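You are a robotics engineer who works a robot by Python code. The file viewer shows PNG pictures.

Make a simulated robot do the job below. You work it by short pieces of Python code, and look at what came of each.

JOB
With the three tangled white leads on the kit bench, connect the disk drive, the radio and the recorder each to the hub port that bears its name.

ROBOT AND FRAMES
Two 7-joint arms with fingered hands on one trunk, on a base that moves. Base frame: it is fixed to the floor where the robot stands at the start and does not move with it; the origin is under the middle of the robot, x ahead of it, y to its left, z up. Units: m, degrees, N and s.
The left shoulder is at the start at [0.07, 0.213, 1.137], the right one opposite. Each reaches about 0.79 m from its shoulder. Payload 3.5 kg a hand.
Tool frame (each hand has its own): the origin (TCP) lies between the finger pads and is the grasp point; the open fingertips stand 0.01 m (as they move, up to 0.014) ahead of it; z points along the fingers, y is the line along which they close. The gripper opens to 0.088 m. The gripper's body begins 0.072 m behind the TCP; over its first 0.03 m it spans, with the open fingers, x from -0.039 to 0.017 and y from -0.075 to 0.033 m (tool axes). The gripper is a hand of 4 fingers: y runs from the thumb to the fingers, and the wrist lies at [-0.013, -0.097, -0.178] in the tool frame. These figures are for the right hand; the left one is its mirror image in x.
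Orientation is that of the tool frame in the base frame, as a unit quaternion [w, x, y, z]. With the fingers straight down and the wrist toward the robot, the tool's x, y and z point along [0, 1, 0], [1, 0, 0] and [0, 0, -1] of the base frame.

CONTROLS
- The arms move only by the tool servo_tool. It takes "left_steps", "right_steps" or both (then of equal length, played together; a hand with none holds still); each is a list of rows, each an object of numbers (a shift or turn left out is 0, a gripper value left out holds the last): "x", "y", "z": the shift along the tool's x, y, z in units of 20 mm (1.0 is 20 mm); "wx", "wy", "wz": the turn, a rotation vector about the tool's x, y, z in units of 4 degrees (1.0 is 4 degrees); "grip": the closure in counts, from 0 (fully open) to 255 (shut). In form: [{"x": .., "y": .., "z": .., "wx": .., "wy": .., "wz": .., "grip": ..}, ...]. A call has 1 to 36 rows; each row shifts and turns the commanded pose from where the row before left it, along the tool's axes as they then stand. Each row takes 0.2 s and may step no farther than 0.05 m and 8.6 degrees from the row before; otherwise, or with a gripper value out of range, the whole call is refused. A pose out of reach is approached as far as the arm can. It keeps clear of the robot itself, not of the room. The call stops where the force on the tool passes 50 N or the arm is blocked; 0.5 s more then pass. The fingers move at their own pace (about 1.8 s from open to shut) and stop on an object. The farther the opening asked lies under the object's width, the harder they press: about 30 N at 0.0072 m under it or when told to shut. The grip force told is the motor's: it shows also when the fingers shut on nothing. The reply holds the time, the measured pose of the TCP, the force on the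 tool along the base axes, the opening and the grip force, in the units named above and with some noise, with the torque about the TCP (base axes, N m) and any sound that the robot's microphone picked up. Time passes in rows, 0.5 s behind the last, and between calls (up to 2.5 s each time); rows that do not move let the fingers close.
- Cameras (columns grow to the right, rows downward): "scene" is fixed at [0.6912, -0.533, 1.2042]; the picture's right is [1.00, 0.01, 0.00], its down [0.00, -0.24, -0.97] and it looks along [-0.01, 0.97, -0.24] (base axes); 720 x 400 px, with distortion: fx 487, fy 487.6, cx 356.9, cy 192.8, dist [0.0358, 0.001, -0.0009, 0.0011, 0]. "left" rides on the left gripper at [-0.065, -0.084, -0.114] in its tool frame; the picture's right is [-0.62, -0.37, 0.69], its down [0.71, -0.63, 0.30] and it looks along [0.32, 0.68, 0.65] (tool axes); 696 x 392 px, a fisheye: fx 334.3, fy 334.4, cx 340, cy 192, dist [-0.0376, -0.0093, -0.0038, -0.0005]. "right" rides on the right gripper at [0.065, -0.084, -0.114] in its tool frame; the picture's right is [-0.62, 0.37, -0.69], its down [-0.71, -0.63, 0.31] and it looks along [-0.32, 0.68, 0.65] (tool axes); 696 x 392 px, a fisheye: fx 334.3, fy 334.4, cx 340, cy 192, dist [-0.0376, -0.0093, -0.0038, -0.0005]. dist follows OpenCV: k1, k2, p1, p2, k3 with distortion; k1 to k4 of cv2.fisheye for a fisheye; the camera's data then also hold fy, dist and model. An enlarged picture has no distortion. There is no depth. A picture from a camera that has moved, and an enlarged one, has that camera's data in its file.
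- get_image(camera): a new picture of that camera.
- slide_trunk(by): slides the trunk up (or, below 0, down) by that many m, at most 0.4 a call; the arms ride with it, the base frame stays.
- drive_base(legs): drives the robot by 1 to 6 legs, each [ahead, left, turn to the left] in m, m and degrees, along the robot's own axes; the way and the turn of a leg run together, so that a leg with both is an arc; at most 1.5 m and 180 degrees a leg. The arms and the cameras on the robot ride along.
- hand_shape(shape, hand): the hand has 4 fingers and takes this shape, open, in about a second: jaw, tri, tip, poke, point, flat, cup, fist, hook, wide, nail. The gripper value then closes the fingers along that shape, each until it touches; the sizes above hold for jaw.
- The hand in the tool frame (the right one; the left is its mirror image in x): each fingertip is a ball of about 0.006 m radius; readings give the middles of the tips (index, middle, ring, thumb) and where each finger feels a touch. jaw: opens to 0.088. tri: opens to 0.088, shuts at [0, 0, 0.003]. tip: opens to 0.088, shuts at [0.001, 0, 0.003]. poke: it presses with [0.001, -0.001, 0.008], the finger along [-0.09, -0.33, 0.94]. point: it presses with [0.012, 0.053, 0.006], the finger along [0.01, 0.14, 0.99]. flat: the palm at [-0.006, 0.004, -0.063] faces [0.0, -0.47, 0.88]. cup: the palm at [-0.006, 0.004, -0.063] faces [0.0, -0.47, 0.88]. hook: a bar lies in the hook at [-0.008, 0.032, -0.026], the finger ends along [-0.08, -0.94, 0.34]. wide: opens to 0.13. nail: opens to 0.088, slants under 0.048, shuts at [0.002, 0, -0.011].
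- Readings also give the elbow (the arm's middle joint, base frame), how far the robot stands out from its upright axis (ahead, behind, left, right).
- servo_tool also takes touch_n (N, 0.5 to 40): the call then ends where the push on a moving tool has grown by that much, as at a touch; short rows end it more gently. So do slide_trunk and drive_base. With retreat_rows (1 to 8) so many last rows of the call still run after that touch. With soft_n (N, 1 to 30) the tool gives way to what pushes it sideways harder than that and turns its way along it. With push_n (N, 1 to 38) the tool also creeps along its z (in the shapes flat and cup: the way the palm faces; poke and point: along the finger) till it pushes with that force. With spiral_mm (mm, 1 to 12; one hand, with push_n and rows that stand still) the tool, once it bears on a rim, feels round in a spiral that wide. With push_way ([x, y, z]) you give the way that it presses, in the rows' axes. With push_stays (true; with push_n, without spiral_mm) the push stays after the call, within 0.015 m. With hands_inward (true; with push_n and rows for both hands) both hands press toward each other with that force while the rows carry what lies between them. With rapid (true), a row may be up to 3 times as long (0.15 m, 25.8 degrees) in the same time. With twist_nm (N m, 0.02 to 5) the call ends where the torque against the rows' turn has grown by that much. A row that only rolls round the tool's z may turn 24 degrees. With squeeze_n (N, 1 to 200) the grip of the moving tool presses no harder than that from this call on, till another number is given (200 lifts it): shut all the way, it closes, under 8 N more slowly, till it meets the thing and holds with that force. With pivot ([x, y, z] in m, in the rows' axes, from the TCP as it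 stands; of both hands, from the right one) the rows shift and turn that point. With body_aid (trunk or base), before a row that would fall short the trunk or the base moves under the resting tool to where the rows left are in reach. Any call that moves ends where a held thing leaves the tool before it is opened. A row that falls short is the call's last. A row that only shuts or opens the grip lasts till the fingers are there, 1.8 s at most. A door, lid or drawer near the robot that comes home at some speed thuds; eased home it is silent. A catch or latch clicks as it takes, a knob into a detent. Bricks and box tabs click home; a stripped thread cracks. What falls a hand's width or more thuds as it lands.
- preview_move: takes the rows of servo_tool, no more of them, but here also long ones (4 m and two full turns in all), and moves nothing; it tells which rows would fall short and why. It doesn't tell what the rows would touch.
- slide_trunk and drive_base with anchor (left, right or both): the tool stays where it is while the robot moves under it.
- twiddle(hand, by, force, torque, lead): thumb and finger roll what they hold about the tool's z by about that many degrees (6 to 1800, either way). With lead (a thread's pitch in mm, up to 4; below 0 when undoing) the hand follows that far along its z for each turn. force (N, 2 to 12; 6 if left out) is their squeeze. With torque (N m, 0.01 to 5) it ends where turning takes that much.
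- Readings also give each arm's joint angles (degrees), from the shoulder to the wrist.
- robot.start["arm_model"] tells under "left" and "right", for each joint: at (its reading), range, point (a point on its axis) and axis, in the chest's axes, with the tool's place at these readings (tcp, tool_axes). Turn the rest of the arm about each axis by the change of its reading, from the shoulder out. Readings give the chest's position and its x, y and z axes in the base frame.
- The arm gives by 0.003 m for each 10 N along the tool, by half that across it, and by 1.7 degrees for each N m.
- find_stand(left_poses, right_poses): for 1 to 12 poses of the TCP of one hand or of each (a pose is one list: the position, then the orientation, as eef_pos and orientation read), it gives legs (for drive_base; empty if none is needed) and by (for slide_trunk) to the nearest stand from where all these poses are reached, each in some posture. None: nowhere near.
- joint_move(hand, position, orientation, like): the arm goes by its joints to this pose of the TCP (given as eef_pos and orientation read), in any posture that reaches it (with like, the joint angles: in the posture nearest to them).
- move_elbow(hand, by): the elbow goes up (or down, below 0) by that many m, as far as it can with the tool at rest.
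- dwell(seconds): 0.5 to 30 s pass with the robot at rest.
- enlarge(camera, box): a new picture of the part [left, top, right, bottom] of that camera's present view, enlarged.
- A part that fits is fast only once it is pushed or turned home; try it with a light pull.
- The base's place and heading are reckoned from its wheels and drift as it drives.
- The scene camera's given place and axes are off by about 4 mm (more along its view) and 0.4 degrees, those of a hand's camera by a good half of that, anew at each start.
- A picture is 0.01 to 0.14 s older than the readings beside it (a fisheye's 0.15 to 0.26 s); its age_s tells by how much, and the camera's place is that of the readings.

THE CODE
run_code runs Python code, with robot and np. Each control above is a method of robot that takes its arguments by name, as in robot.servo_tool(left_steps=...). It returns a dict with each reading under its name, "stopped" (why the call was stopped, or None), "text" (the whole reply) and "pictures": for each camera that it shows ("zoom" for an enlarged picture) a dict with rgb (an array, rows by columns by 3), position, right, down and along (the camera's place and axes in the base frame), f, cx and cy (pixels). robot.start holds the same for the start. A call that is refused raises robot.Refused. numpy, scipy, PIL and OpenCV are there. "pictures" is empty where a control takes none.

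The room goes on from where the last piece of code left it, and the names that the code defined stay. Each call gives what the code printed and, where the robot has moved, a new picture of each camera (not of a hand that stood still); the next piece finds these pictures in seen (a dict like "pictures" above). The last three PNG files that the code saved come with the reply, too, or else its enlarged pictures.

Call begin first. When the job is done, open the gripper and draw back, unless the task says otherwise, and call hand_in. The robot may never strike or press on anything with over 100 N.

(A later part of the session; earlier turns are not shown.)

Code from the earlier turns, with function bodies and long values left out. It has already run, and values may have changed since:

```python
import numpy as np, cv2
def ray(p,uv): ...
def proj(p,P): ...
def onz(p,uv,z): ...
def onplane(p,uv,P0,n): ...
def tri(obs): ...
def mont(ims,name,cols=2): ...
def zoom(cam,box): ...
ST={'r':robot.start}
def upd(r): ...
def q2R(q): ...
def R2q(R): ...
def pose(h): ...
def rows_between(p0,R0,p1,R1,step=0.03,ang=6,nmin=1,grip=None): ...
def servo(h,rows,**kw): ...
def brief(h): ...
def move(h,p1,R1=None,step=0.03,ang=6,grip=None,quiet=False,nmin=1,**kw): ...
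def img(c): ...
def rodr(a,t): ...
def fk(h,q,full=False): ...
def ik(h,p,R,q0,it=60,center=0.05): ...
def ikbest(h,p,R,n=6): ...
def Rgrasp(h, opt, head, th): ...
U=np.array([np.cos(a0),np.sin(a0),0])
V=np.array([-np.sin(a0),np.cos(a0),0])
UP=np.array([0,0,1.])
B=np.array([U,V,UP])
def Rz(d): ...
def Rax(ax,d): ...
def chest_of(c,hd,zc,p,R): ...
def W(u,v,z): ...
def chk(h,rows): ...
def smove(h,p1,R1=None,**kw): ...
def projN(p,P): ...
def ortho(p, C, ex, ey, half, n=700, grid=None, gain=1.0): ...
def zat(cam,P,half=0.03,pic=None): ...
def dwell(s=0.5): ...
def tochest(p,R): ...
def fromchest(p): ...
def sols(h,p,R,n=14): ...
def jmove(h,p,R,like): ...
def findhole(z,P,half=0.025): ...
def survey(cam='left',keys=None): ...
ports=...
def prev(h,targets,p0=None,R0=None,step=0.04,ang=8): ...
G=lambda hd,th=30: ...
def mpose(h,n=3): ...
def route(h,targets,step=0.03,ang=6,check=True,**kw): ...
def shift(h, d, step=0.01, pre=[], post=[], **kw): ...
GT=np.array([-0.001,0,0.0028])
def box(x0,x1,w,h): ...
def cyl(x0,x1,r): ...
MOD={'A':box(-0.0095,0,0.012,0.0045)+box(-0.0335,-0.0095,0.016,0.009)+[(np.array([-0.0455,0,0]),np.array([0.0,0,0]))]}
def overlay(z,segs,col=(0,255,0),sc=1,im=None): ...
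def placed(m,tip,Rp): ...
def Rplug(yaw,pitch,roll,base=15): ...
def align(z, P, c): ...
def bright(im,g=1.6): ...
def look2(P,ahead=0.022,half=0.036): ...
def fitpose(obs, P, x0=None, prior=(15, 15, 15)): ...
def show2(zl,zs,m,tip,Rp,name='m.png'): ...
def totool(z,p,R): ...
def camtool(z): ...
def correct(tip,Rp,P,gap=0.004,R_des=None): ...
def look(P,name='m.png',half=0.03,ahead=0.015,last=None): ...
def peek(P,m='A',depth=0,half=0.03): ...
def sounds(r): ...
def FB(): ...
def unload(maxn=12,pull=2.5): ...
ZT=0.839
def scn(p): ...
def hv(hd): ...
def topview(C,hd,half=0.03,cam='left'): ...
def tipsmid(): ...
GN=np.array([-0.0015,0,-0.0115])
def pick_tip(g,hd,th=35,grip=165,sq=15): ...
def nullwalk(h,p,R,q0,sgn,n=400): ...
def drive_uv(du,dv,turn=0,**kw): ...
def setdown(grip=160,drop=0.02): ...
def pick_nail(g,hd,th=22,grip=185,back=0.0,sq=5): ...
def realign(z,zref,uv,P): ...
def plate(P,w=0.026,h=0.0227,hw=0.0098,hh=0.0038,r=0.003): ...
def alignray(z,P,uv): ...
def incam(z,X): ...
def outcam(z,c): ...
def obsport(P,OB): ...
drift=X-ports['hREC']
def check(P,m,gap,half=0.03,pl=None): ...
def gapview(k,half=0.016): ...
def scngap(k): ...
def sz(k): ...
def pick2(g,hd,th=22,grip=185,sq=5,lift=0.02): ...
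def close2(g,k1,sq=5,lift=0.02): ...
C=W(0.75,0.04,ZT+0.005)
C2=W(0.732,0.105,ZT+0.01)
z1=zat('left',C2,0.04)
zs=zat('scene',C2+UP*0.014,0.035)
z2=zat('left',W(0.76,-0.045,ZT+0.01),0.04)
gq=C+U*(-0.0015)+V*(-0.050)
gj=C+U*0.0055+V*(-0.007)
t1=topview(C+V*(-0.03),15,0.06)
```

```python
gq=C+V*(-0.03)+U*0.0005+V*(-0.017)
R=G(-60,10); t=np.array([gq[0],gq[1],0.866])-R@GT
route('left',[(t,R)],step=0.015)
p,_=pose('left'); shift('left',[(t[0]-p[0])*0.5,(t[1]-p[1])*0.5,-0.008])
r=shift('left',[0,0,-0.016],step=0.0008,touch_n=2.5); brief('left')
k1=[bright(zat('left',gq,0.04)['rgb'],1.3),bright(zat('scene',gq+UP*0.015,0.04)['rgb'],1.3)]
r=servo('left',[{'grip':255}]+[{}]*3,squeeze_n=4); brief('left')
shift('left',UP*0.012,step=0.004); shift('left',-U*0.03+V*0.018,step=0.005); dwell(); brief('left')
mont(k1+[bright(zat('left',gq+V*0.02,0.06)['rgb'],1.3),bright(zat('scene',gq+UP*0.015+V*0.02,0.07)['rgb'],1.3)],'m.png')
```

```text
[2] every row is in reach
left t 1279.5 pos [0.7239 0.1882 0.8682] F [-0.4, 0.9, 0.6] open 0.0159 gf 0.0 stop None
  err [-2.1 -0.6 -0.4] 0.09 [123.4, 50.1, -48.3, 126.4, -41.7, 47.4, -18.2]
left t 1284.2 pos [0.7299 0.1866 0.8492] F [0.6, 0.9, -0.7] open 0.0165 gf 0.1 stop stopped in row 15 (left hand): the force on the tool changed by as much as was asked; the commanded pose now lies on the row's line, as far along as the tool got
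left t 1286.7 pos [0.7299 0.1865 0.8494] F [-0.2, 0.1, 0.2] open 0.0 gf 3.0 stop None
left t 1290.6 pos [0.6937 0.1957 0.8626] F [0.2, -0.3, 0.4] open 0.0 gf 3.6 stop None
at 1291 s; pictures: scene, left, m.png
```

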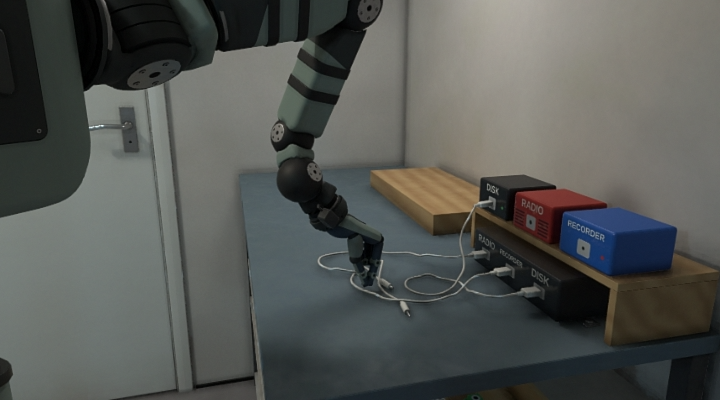

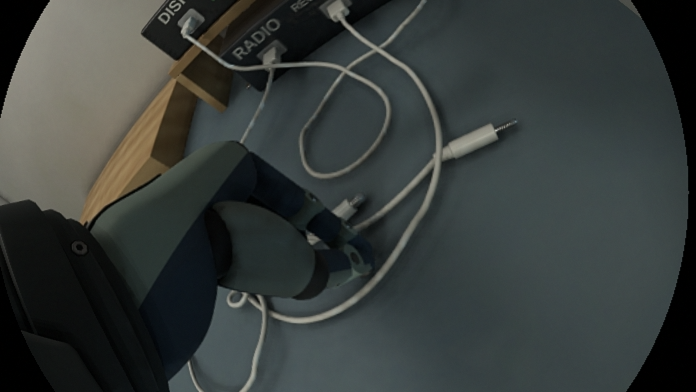

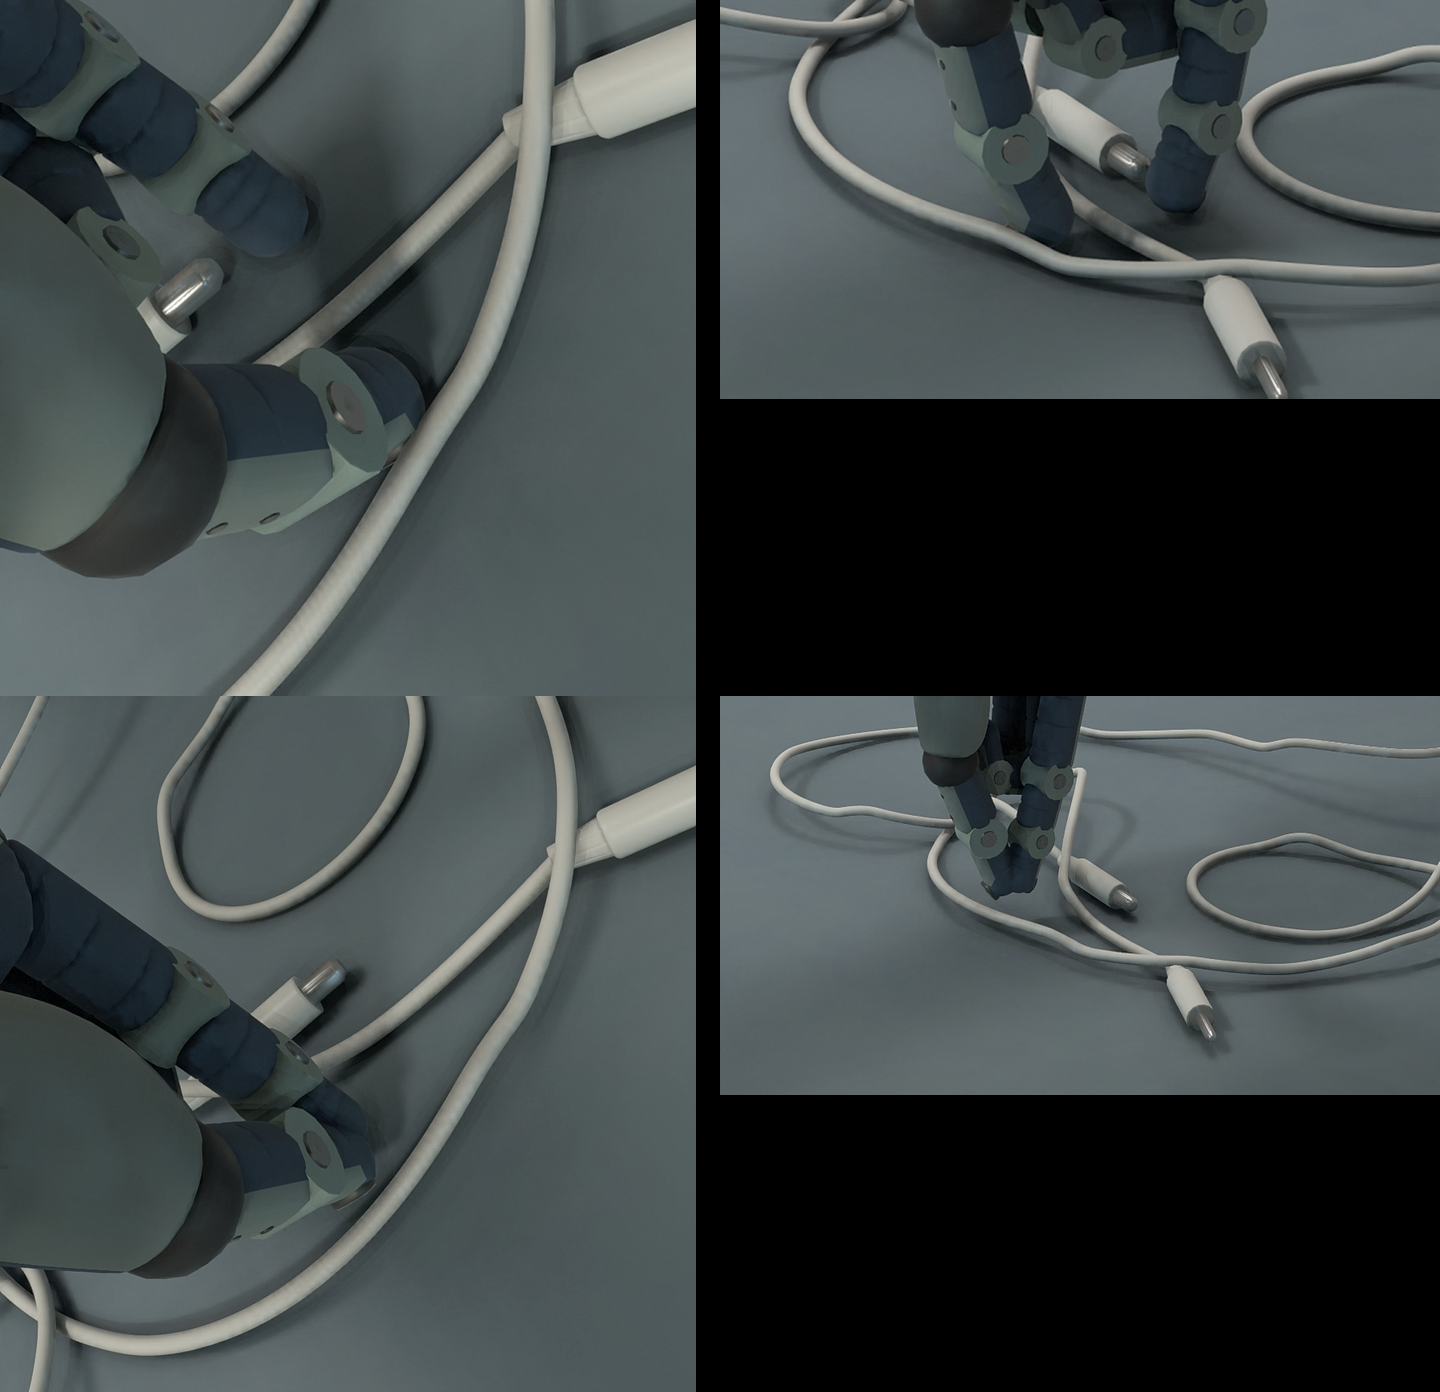

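```python
servo('left',[{'grip':200}]); shift('left',UP*0.05,step=0.01)
route('left',[(W(0.735,0.04,0.915),G(10,10))],step=0.015)
C2=W(0.755,0.075,ZT+0.012)
z1=zat('left',C2,0.055); zs=zat('scene',C2+UP*0.014,0.045)
mont([bright(z1['rgb'],1.3),bright(zs['rgb'],1.4)],'m.png'); print(ST['r']['left_elbow'])
```

```text
[9] every row is in reach
left t 1300.6 pos [0.7013 0.2308 0.9149] F [0.4, -0.1, 0.4] open 0.0205 gf 0.0 stop None
  err [ 1.7  1.9 -0.1] 0.34 [113.3, 11.1, -41.8, 129.5, 4.3, 14.1, 104.1]
[0.7017, -0.039, 1.3307]
at 1301 s; pictures: scene, left, m.png
```

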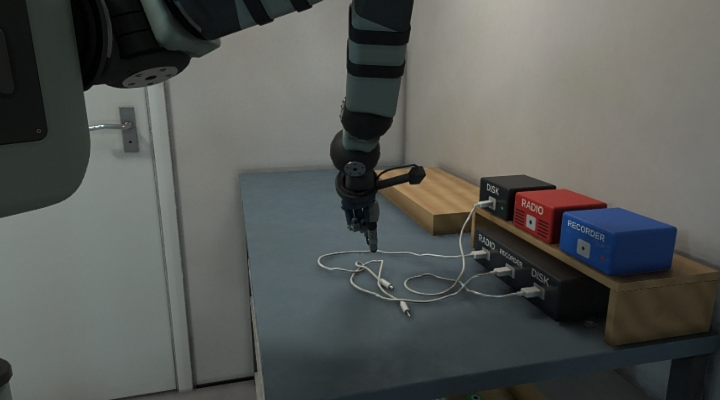

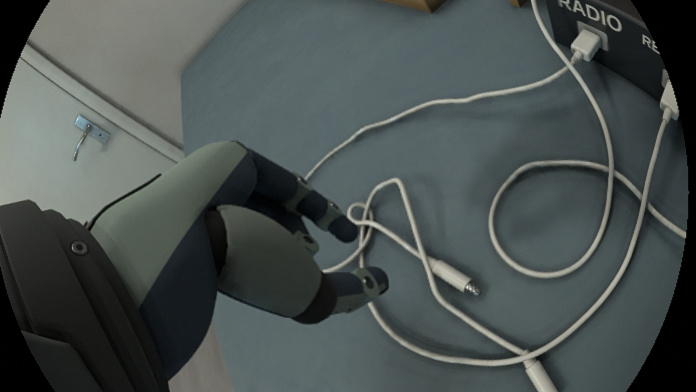

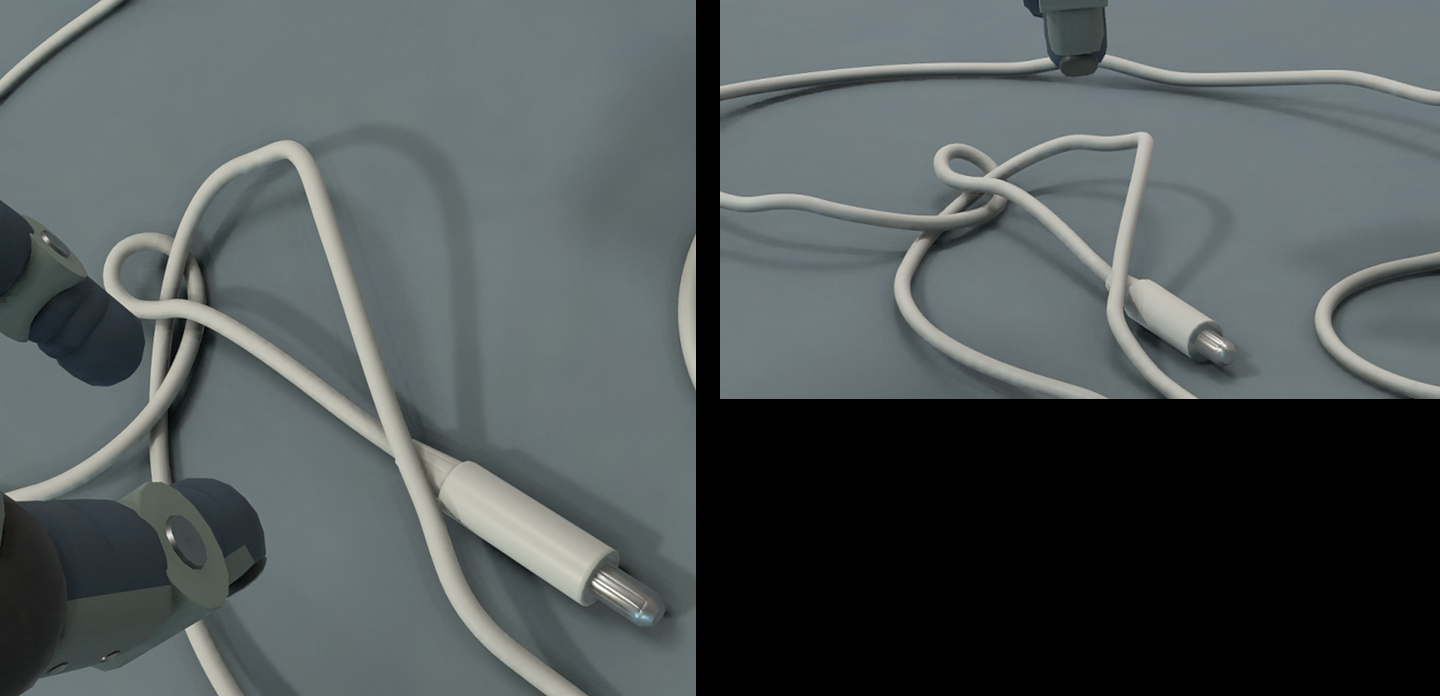

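```python
T2=onz(z1,np.array([655,612.]),ZT+0.0052); zsa=alignray(zs,T2,np.array([509,353.]))
print('tip',B@T2)
K,res=tri([(z1,np.array([291,150.])),(zsa,np.array([423,138.]))]); print('kink',B@K,res)
K2,res=tri([(z1,np.array([455,595.])),(zsa,np.array([396,318.]))]); print('bend',B@K2,res)
K3,res=tri([(z1,np.array([125,295.])),(zsa,np.array([225,178.]))]); print('ring',B@K3,res)
```

```text
tip [0.7634 0.008  0.8442]
kink [0.7739 0.1049 0.8536] [0.0, 0.0]
bend [0.7438 0.027  0.8461] [0.4, 0.4]
ring [0.7292 0.1175 0.8429] [0.1, 0.1]
at 1301 s; pictures: none, as the robot has not moved
```

```python
gq=K*0.68+K2*0.32; print(B@gq)
R=G(-80,10); t=gq-R@np.array([-0.001,0,0.003])
route('left',[(t+UP*0.05,R),(t+UP*0.012,R)],step=0.015)
p,_=pose('left'); shift('left',[(t[0]-p[0])*0.5,(t[1]-p[1])*0.5,t[2]-p[2]-0.001],step=0.002,touch_n=3); brief('left')
k1=[bright(zat('left',gq,0.04)['rgb'],1.3),bright(zat('scene',gq+UP*0.015,0.04)['rgb'],1.3)]
r=servo('left',[{'grip':255}]+[{}]*3,squeeze_n=4); brief('left')
shift('left',UP*0.008,step=0.004); shift('left',-U*0.034-V*0.002,step=0.005); dwell(); brief('left')
mont(k1+[bright(zat('left',gq-V*0.04,0.07)['rgb'],1.3),bright(zat('scene',gq+UP*0.015-V*0.03,0.08)['rgb'],1.3)],'m.png')
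```

```text
[0.7643 0.08   0.8512]
[12, 13] every row is in reach
left t 1308.8 pos [0.7174 0.2764 0.8665] F [-0.1, -0.3, 0.8] open 0.0205 gf 0.0 stop None
  err [ 0.1 -0.2  0.5] 0.35 [122.2, 62.0, -64.0, 104.7, -63.9, 21.6, -38.1]
left t 1310.8 pos [0.7173 0.2761 0.853 ] F [0.0, 0.0, 0.5] open 0.0205 gf 0.0 stop None
left t 1313.8 pos [0.7172 0.2762 0.8531] F [-0.3, 0.2, 0.8] open 0.0 gf 3.9 stop None
left t 1317.1 pos [0.6862 0.2632 0.8595] F [0.5, 0.2, 0.7] open 0.0 gf 4.2 stop None
at 1318 s; pictures: scene, left, m.png
```

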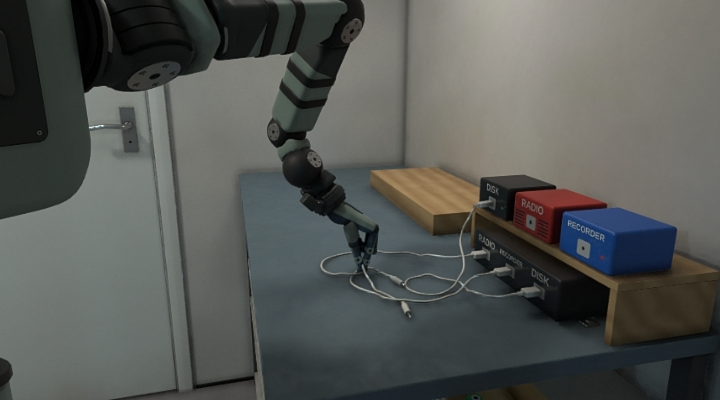

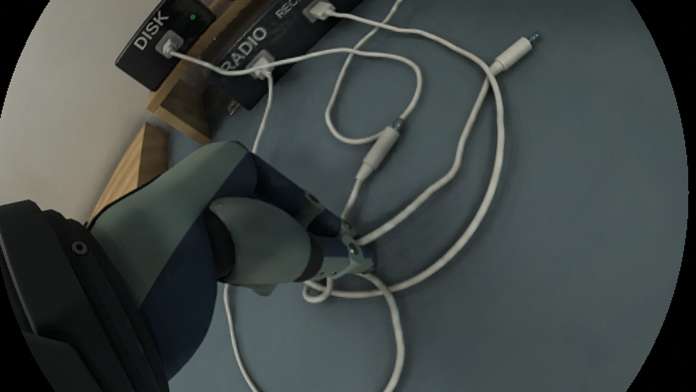

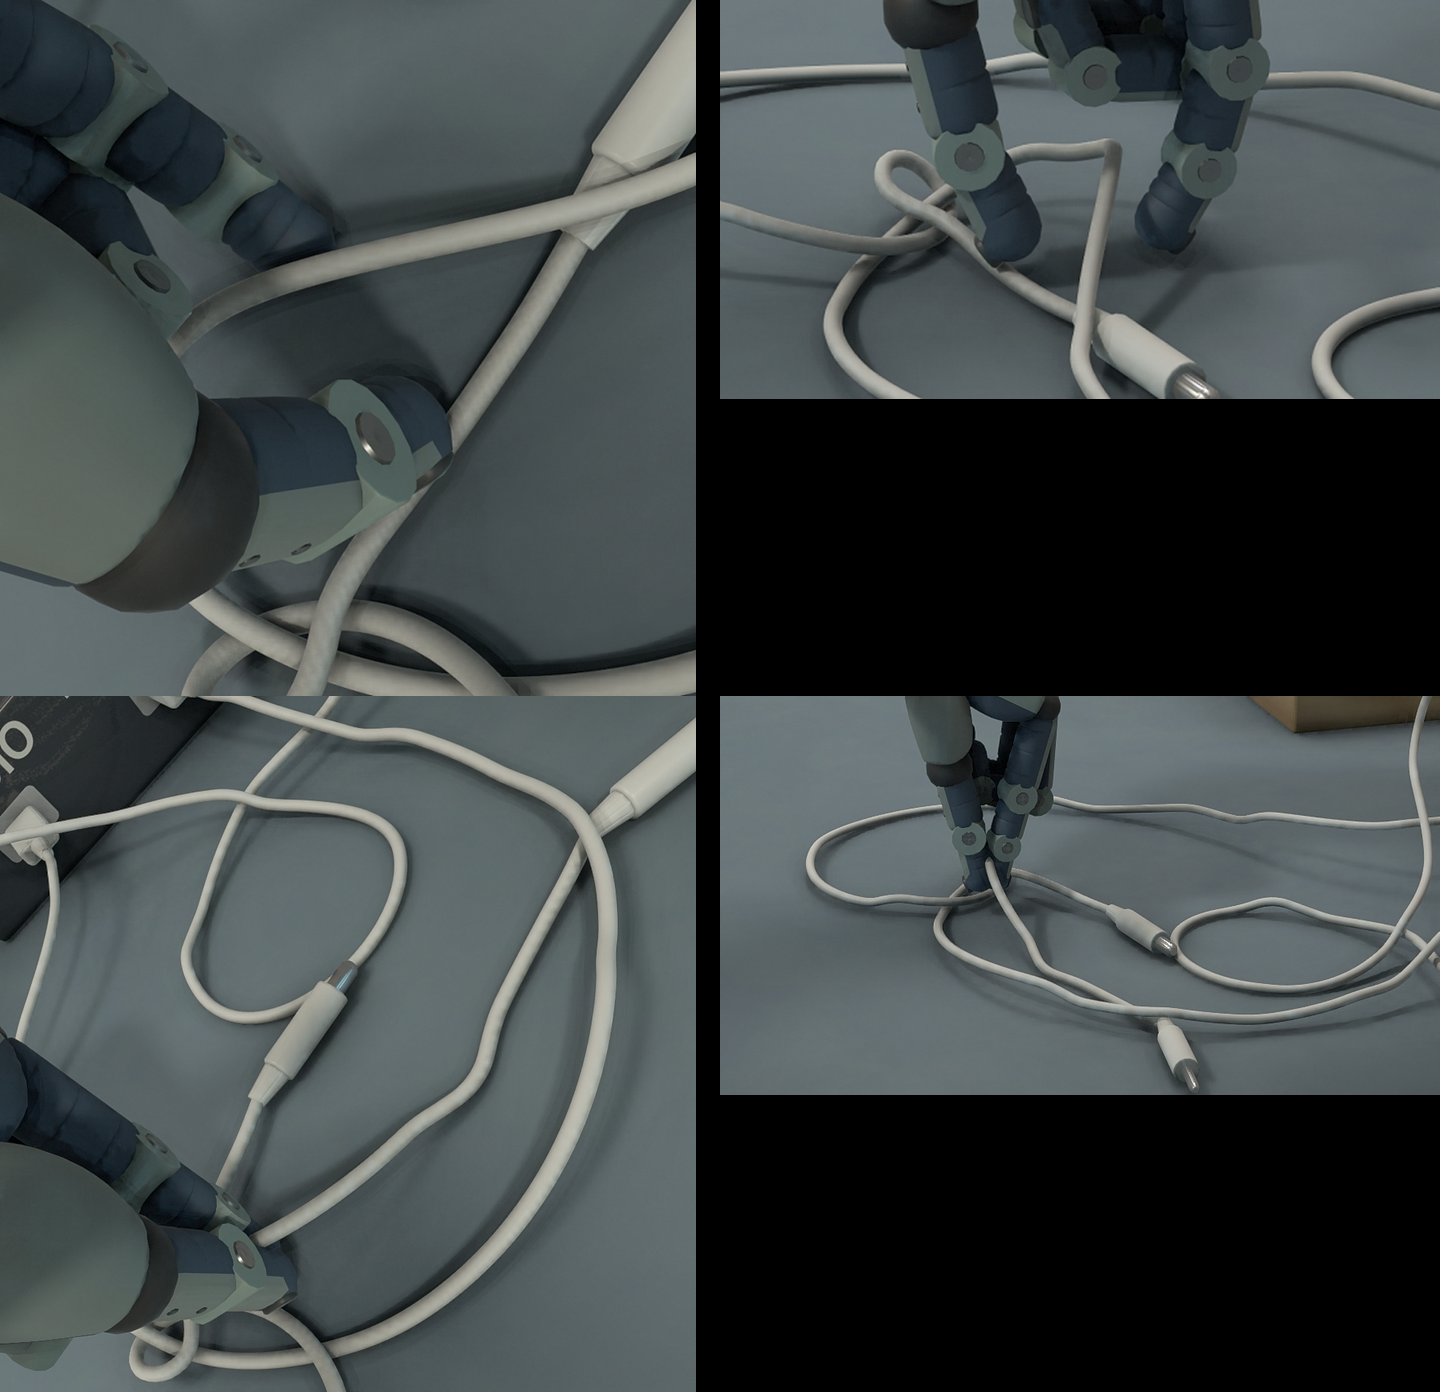

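```python
shift('left',-U*0.014+V*0.014,step=0.005); shift('left',-UP*0.004,step=0.004)
servo('left',[{'grip':205}]); shift('left',UP*0.055,step=0.008); dwell(); brief('left')
route('left',[(W(0.745,0.075,0.91),G(-45,22))],step=0.015)
upd(robot.hand_shape(shape='nail',hand='left')); servo('left',[{'grip':150}]); dwell()
C=W(0.765,0.04,ZT+0.005)
t1=topview(C,15,0.06); zs=zat('scene',C,0.07)
mont([t1,bright(zs['rgb'],1.4)],'m.png')
```

```text
left t 1325.7 pos [0.6694 0.2747 0.912 ] F [-0.2, -0.4, 0.1] open 0.0177 gf 0.0 stop None
[5] every row is in reach
left t 1329.0 pos [0.698  0.2637 0.9093] F [0.1, -1.1, -0.1] open 0.0176 gf 0.0 stop None
  err [-2.2 -1.6 -0.7] 0.4 [143.7, 60.0, -78.3, 124.5, -59.7, 37.0, -20.3]
at 1334 s; pictures: scene, left, m.png
```

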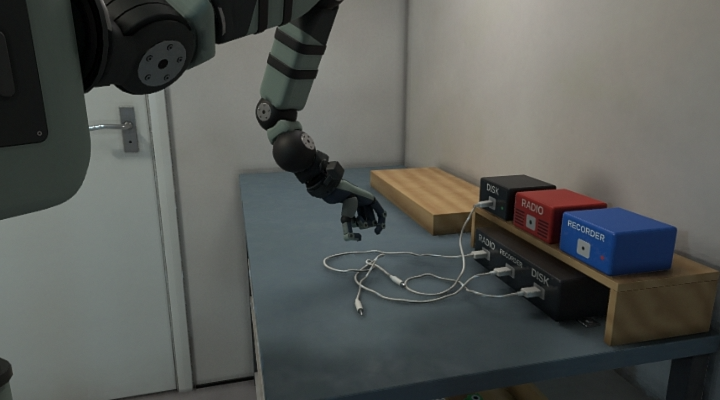

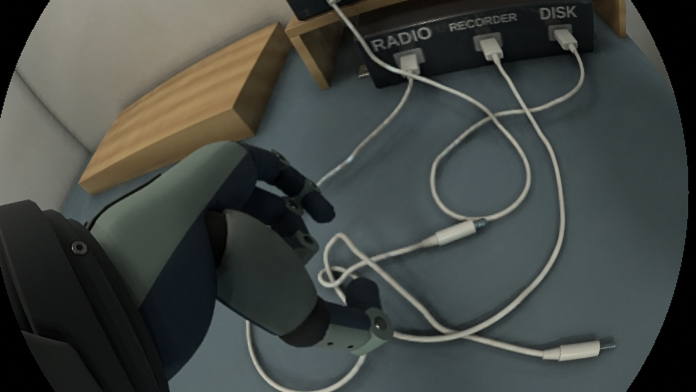

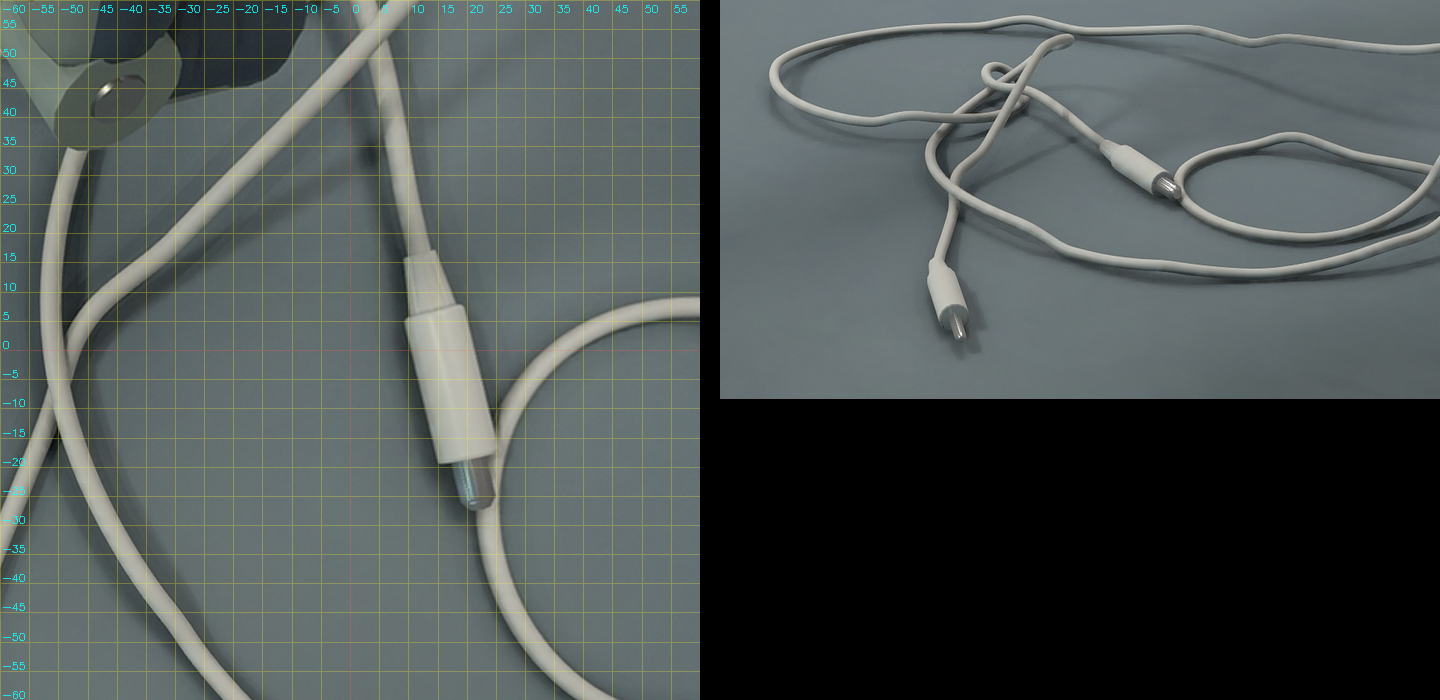

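```python
def pick3(g,hd,th=22,grip=190):
    R=G(hd,th)
    servo('left',[{'grip':grip}])
    t=np.array([g[0],g[1],ZT+0.02])-R@GN
    route('left',[(t+UP*0.03,R),(t,R)],step=0.012)
    shift('left',[0,0,-0.005],step=0.003); dwell()
    p,_=pose('left'); e=t-p; e[2]=0; print('err',np.round(e*1000,1))
    r=shift('left',e*0.6+np.array([0,0,-0.003]),step=0.002)
    r=shift('left',[0,0,-0.012],step=0.0008,touch_n=3); brief('left')
    p,_=pose('left'); print('err',np.round((t-p)*1000,1))
    return [bright(zat('left',g,0.035)['rgb'],1.3),bright(zat('scene',g+UP*0.014,0.035)['rgb'],1.3)]
g=C+U*0.0157+V*0.0012
k1=pick3(g,-59); mont(k1,'m.png')
```

```text
[2, 3] every row is in reach
left t 1340.7 pos [0.7466 0.2398 0.847 ] F [0.1, -0.1, -0.1] open 0.0237 gf 0.1 stop None
  err [ 1.7  0.4 -0.8] 0.34 [140.4, 70.0, -60.5, 109.3, -46.8, 29.6, -25.0]
err [-1.6 -0.5  0. ]
left t 1345.3 pos [0.7447 0.2408 0.8364] F [-0.2, -0.2, 1.0] open 0.0231 gf 0.1 stop stopped in row 8 (left hand): the force on the tool changed by as much as was asked; the commanded pose now lies on the row's line, as far along as the tool got
err [ 0.2 -1.4 11.4]
at 1346 s; pictures: scene, left, m.png
```

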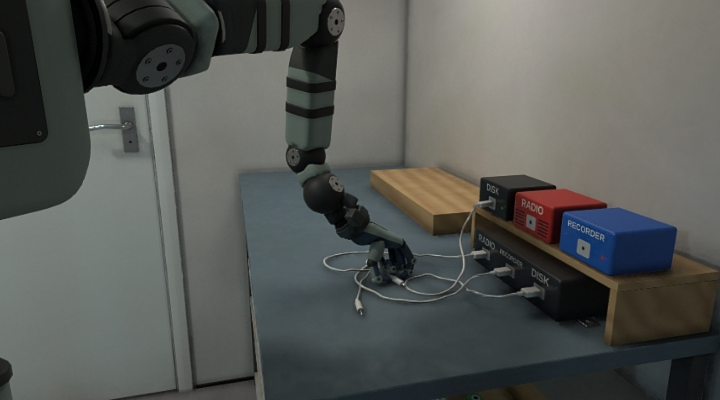

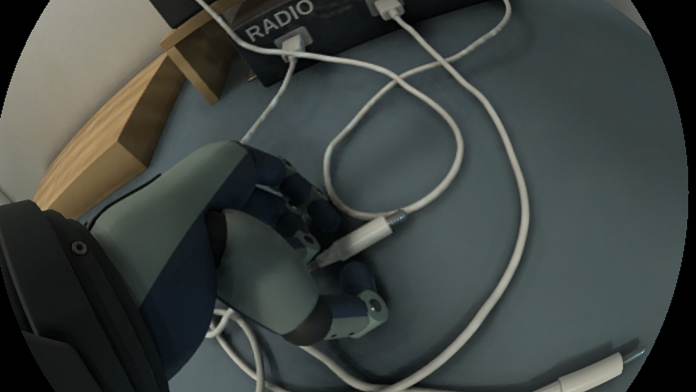

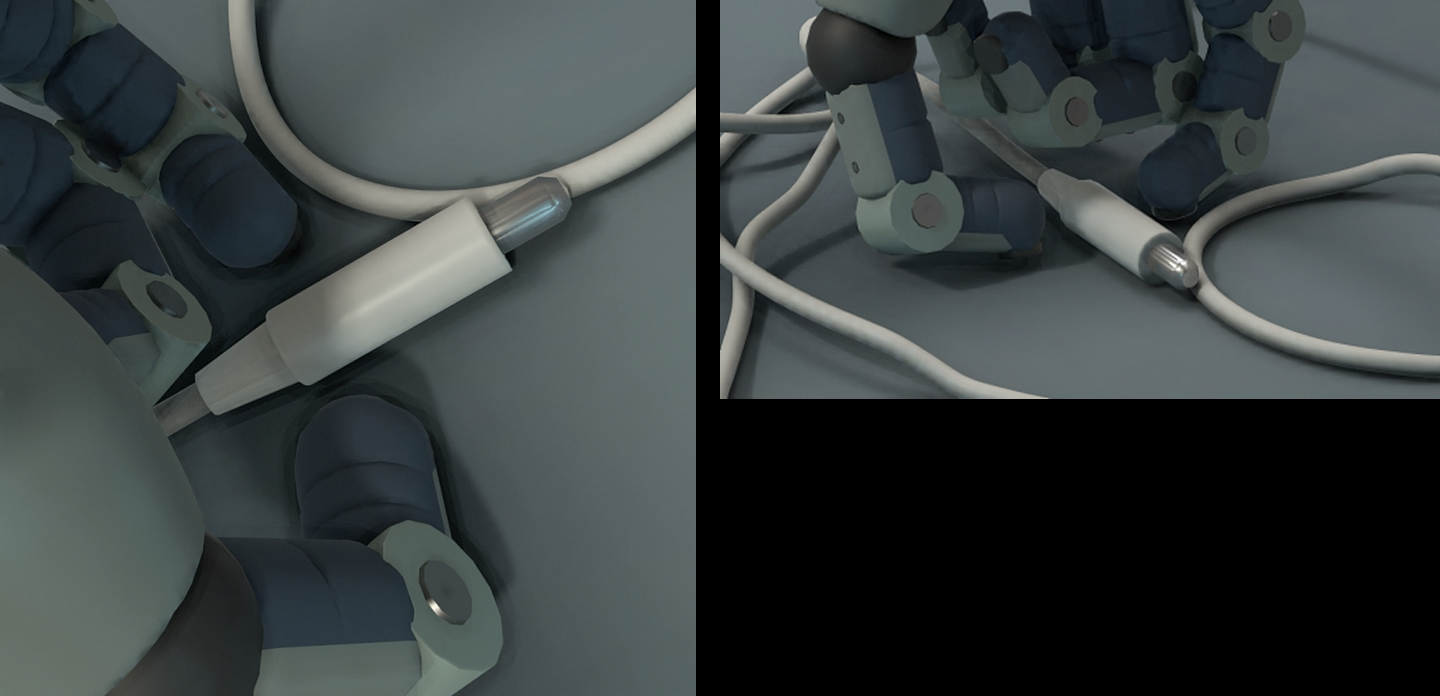

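```python
e1,e2=hv(-59)
shift('left',UP*0.001); shift('left',e1*0.0045-e2*0.0015,step=0.002)
r=shift('left',[0,0,-0.006],step=0.0008,touch_n=3); brief('left')
k1=[bright(zat('left',g,0.035)['rgb'],1.4),bright(zat('scene',g+UP*0.014,0.035)['rgb'],1.3)]
def close3(g,k1,sq=5,lift=0.015):
    p,R=pose('left'); d=R.T@np.array([0,0,-1.])
    r=servo('left',[{'grip':255}]+[{}]*6,squeeze_n=sq,push_n=3,push_way=[float(x) for x in d]); brief('left')
    shift('left',[0,0,lift],step=0.005); brief('left'); print(ST['r']['left_fingertips'],ST['r'].get('left_touch'))
    g2=g+UP*lift
    mont(k1+[bright(zat('left',g2,0.035)['rgb'],1.4),bright(zat('scene',g2+UP*0.012,0.035)['rgb'],1.3)],'m.png')
close3(g,k1)
```

```text
left t 1350.9 pos [0.7467 0.2363 0.8363] F [0.0, 0.4, 0.3] open 0.0232 gf 0.0 stop stopped in row 3 (left hand): the force on the tool changed by as much as was asked; the commanded pose now lies on the row's line, as far along as the tool got
left t 1355.0 pos [0.7459 0.2359 0.8354] F [0.6, -0.2, 4.3] open 0.0046 gf 5.1 stop None
left t 1356.2 pos [0.7477 0.2355 0.8501] F [-1.0, 0.4, -0.1] open 0.0042 gf 5.0 stop None
[[-0.0035, 0.0054, -0.0108], [0.0068, -0.0024, -0.0484], [0.0211, -0.0056, -0.0533], [-0.0023, -0.0108, -0.0117]] [[-0.0037, 0.0018, -0.0098], None, None, [-0.0025, -0.0059, -0.0103]]
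at 1357 s; pictures: scene, left, m.png
```

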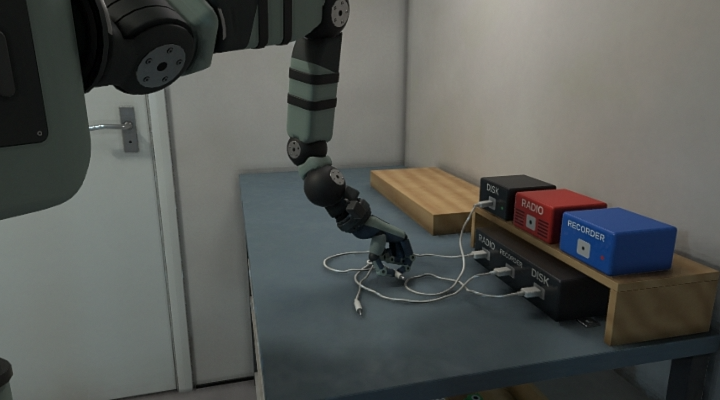

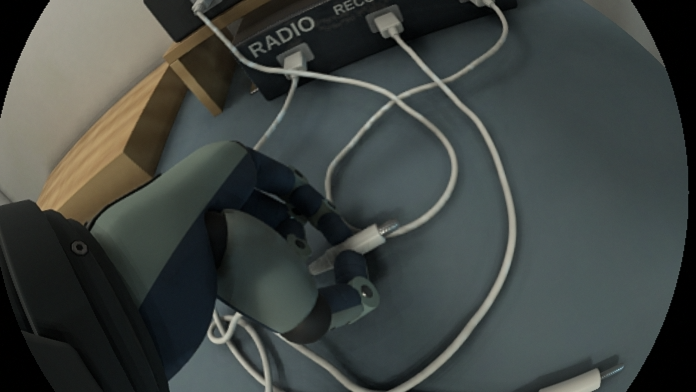

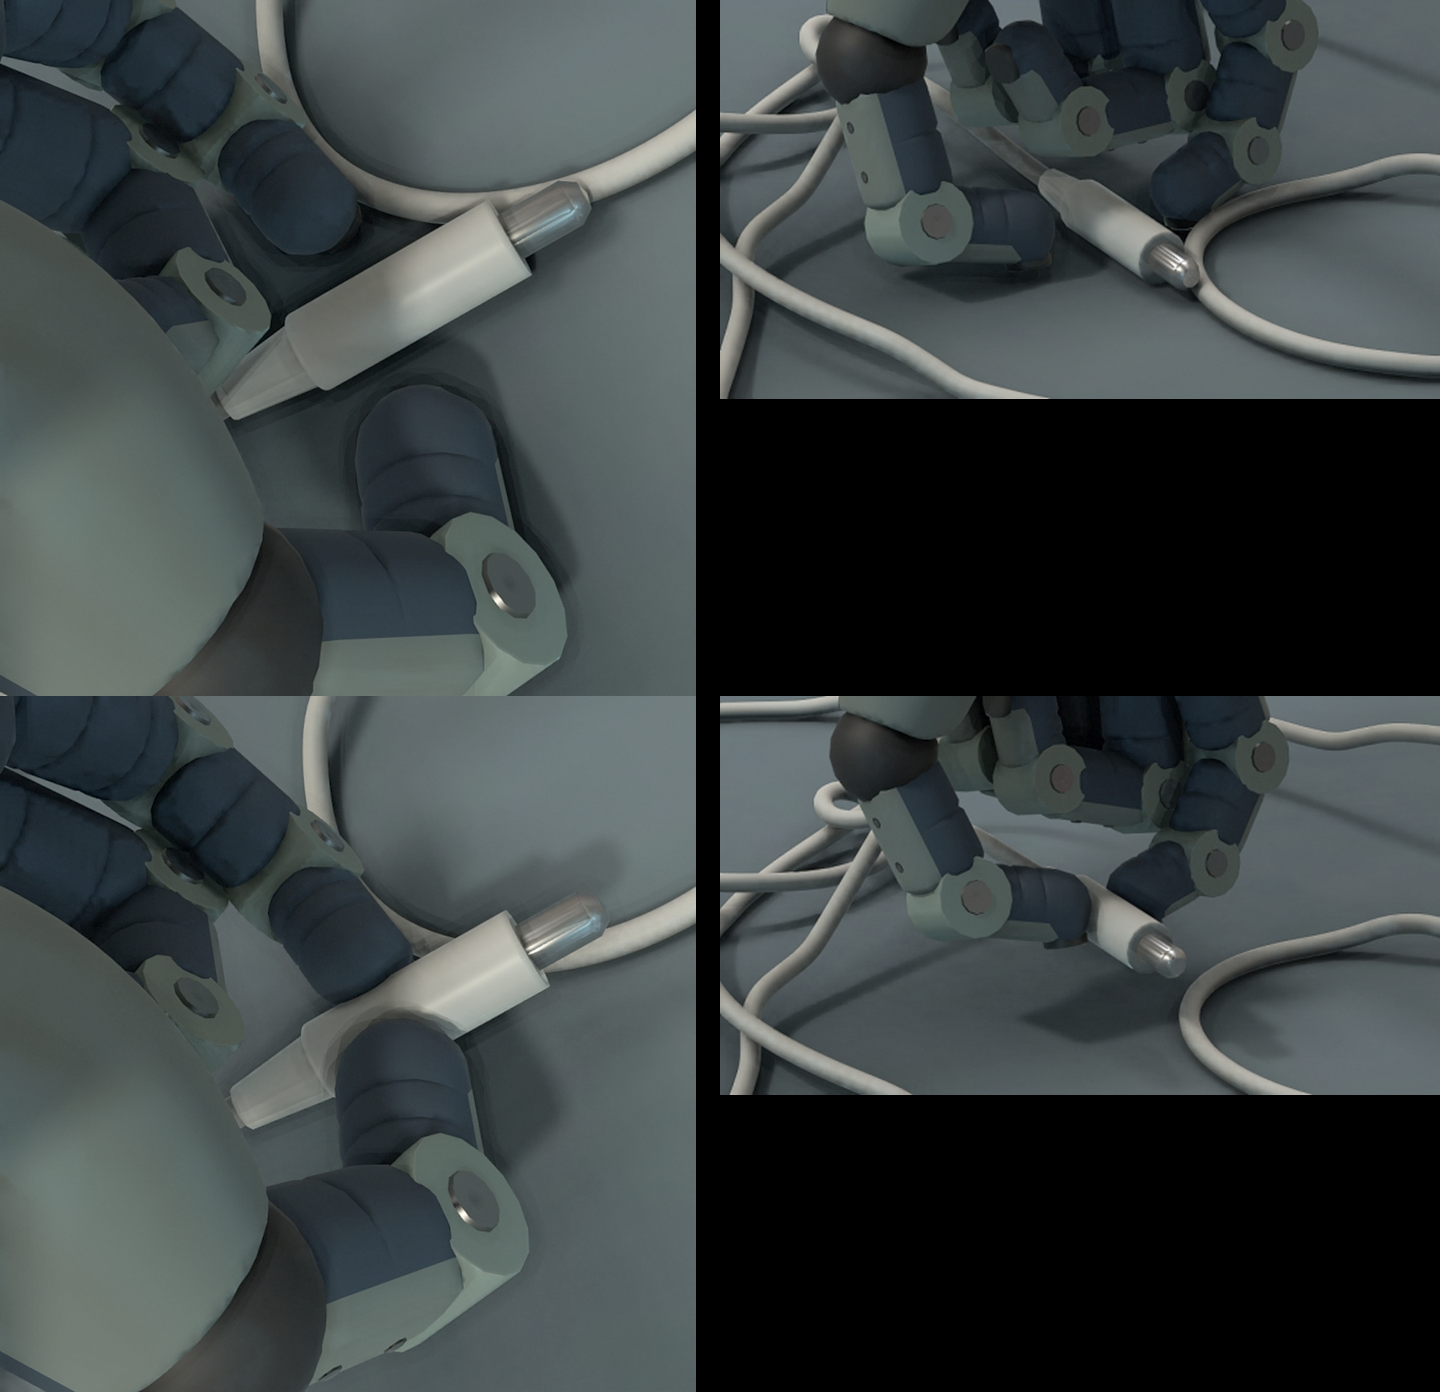

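```python
MOD['J2']=cyl(-0.0095,-0.001,0.00275)+cyl(-0.0355,-0.0095,0.00515)+cyl(-0.0455,-0.0455,0.0026)
P=ports['dRADIO']+drift
R=G(18,22); pin=P-U*0.046; t=pin-R@np.array([-0.003,-0.002,-0.010])
tg=[(W(0.785,0.025,0.885),G(-50,22)),(W(0.82,0.0,0.92),G(-15,22)),(W(0.88,-0.025,0.94),G(15,22)),(t,R)]
assert prev('left',tg)
p0,R0=pose('left'); rows=[]
for p_,R_ in tg: rows+=rows_between(p0,R0,p_,R_,0.009,4); p0,R0=p_,R_
print(len(rows))
r=servo('left',rows[:36],squeeze_n=10); 
if len(rows)>36 and not r['stopped']: r=servo('left',rows[36:])
brief('left'); print(r['left_joint angles'],r['left_fingertips'],r.get('left_touch'))
(zl,cl),(zs,cs)=look2(P,ahead=0.03,half=0.042)
mont([bright(zl['rgb'],1.6),bright(zs['rgb'],1.6)],'m.png')
```

```text
[2, 7, 11, 13] every row is in reach
30
left t 1366.2 pos [0.9168 0.2208 0.939 ] F [-0.3, 0.7, 0.0] open 0.0033 gf 4.3 stop None
[118.5, 39.2, -0.5, 81.0, 56.5, -5.9, 84.7] [[-0.0028, 0.006, -0.0092], [0.0072, -0.0021, -0.0483], [0.0211, -0.0047, -0.0546], [-0.0023, -0.0108, -0.0117]] [[-0.0023, 0.0024, -0.0099], None, None, [-0.0021, -0.006, -0.0084]]
left [-0.   6.3 -8.5] {'hole': [9.0, 8.9], 'plate': [25.5, 24.1], 'off': [1.5, -1.7]}
scene [-0.   3.5 12.5] {'hole': [6.9, 6.6], 'plate': [25.9, 22.6], 'off': [0.6, 0.0]}
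at 1367 s; pictures: scene, left, m.png
```

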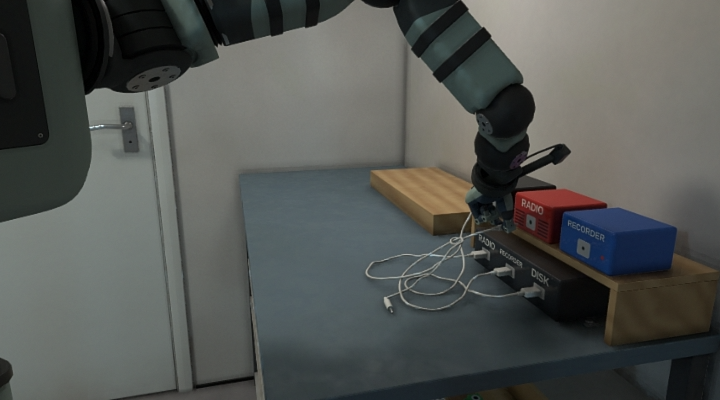

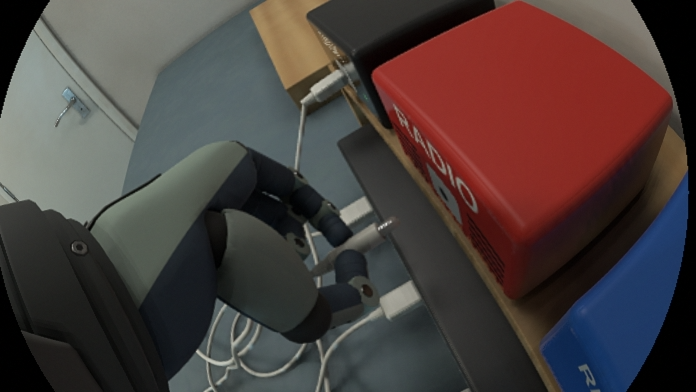

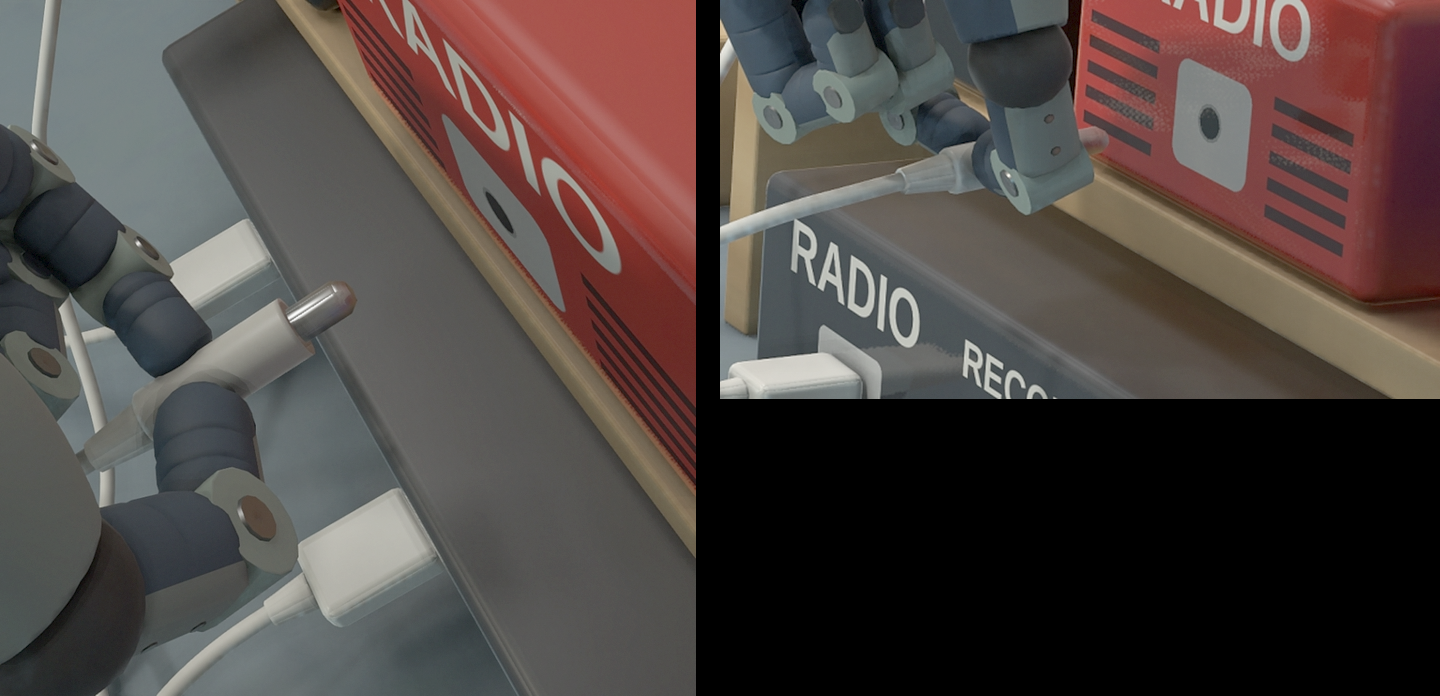

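```python
zla=alignray(zl,P,np.array([499,213.])); zsa=alignray(zs,P,np.array([490,123.]))
obs=[(zla,np.array([350,295.]),(0,0,0),1),(zla,np.array([297,325.]),(-9.5,0,0),1),(zla,np.array([92,456.]),(-45.5,0,0),0.6),
     (zsa,np.array([386,137.]),(0,0,0),1),(zsa,np.array([182,181.]),(-45.5,0,0),1)]
x,tip,Rp=fitpose(obs,P,np.array([-20,0,0,0,0,0.]))
mont([overlay(zla,placed('J2',tip,Rp)+plate(P,hw=0.0068,hh=0.0068),im=bright(zl['rgb'],1.6)),overlay(zsa,placed('J2',tip,Rp)+plate(P,hw=0.0068,hh=0.0068),im=bright(zs['rgb'],1.6))],'m.png')
```

```text
tip-port (u,v,z mm), yaw,pitch,roll: [-21.7   2.4  -1.9  -0.8   7.1   0. ] sd [ 0.1  0.3  0.3  0.6  0.5 15. ] res mm [ 0.6 -0.7  0.1  0.4  0.4  0.7 -0.  -0.1 -0.8 -0.3]
at 1367 s; pictures: m.png
```

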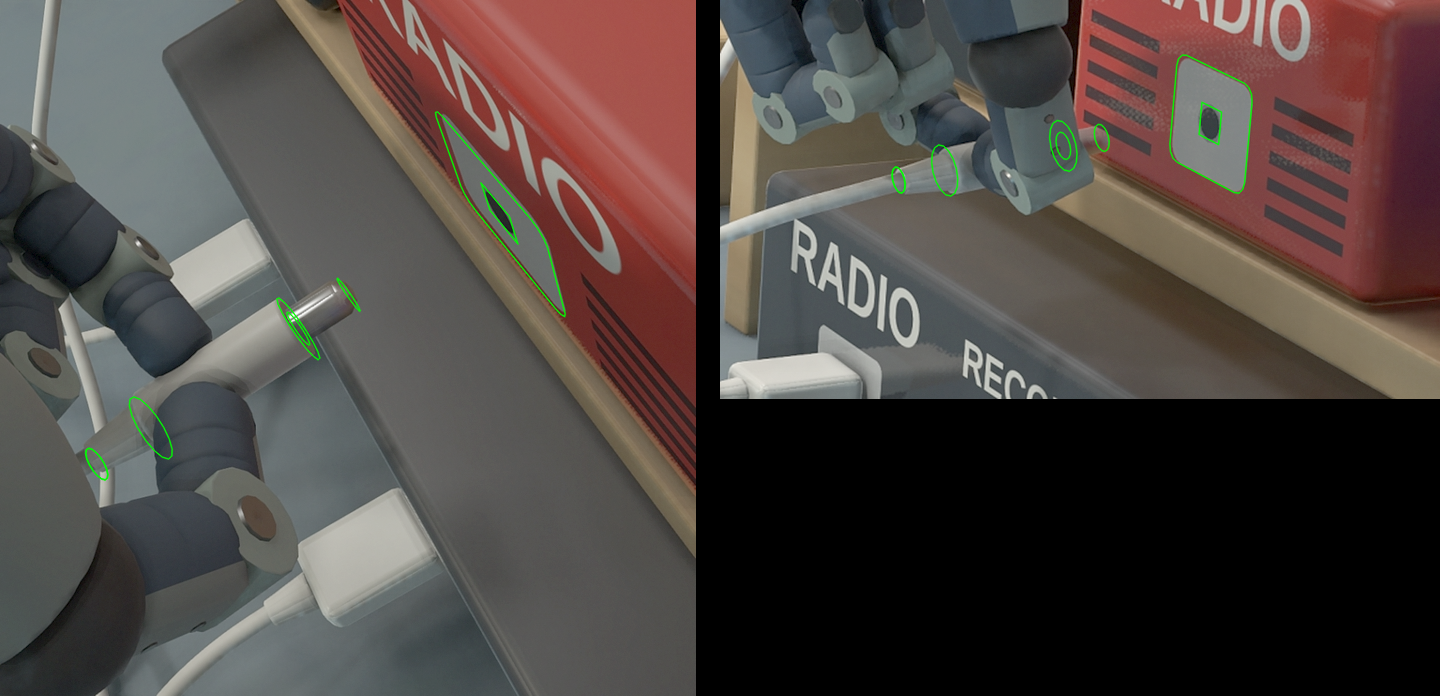

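```python
def movetip(tip,tgt,step=0.004):
    r=shift('left',tgt-tip,step=step,post=[{}]); brief('left'); return r
p_a,_=pose('left')
movetip(tip,P-U*0.008)
print(np.round(B@(pose('left')[0]-p_a)*1000,1))
zl=zat('left',P-U*0.018,0.034); zs=zat('scene',P-U*0.02+UP*0.012,0.034)
mont([bright(zl['rgb'],1.6),bright(zs['rgb'],1.6)],'m.png')
```

```text
left t 1370.3 pos [0.9326 0.2208 0.9407] F [0.0, -0.2, -0.9] open 0.0033 gf 4.5 stop None
[15.3 -4.1  1.7]
at 1371 s; pictures: scene, left, m.png
```

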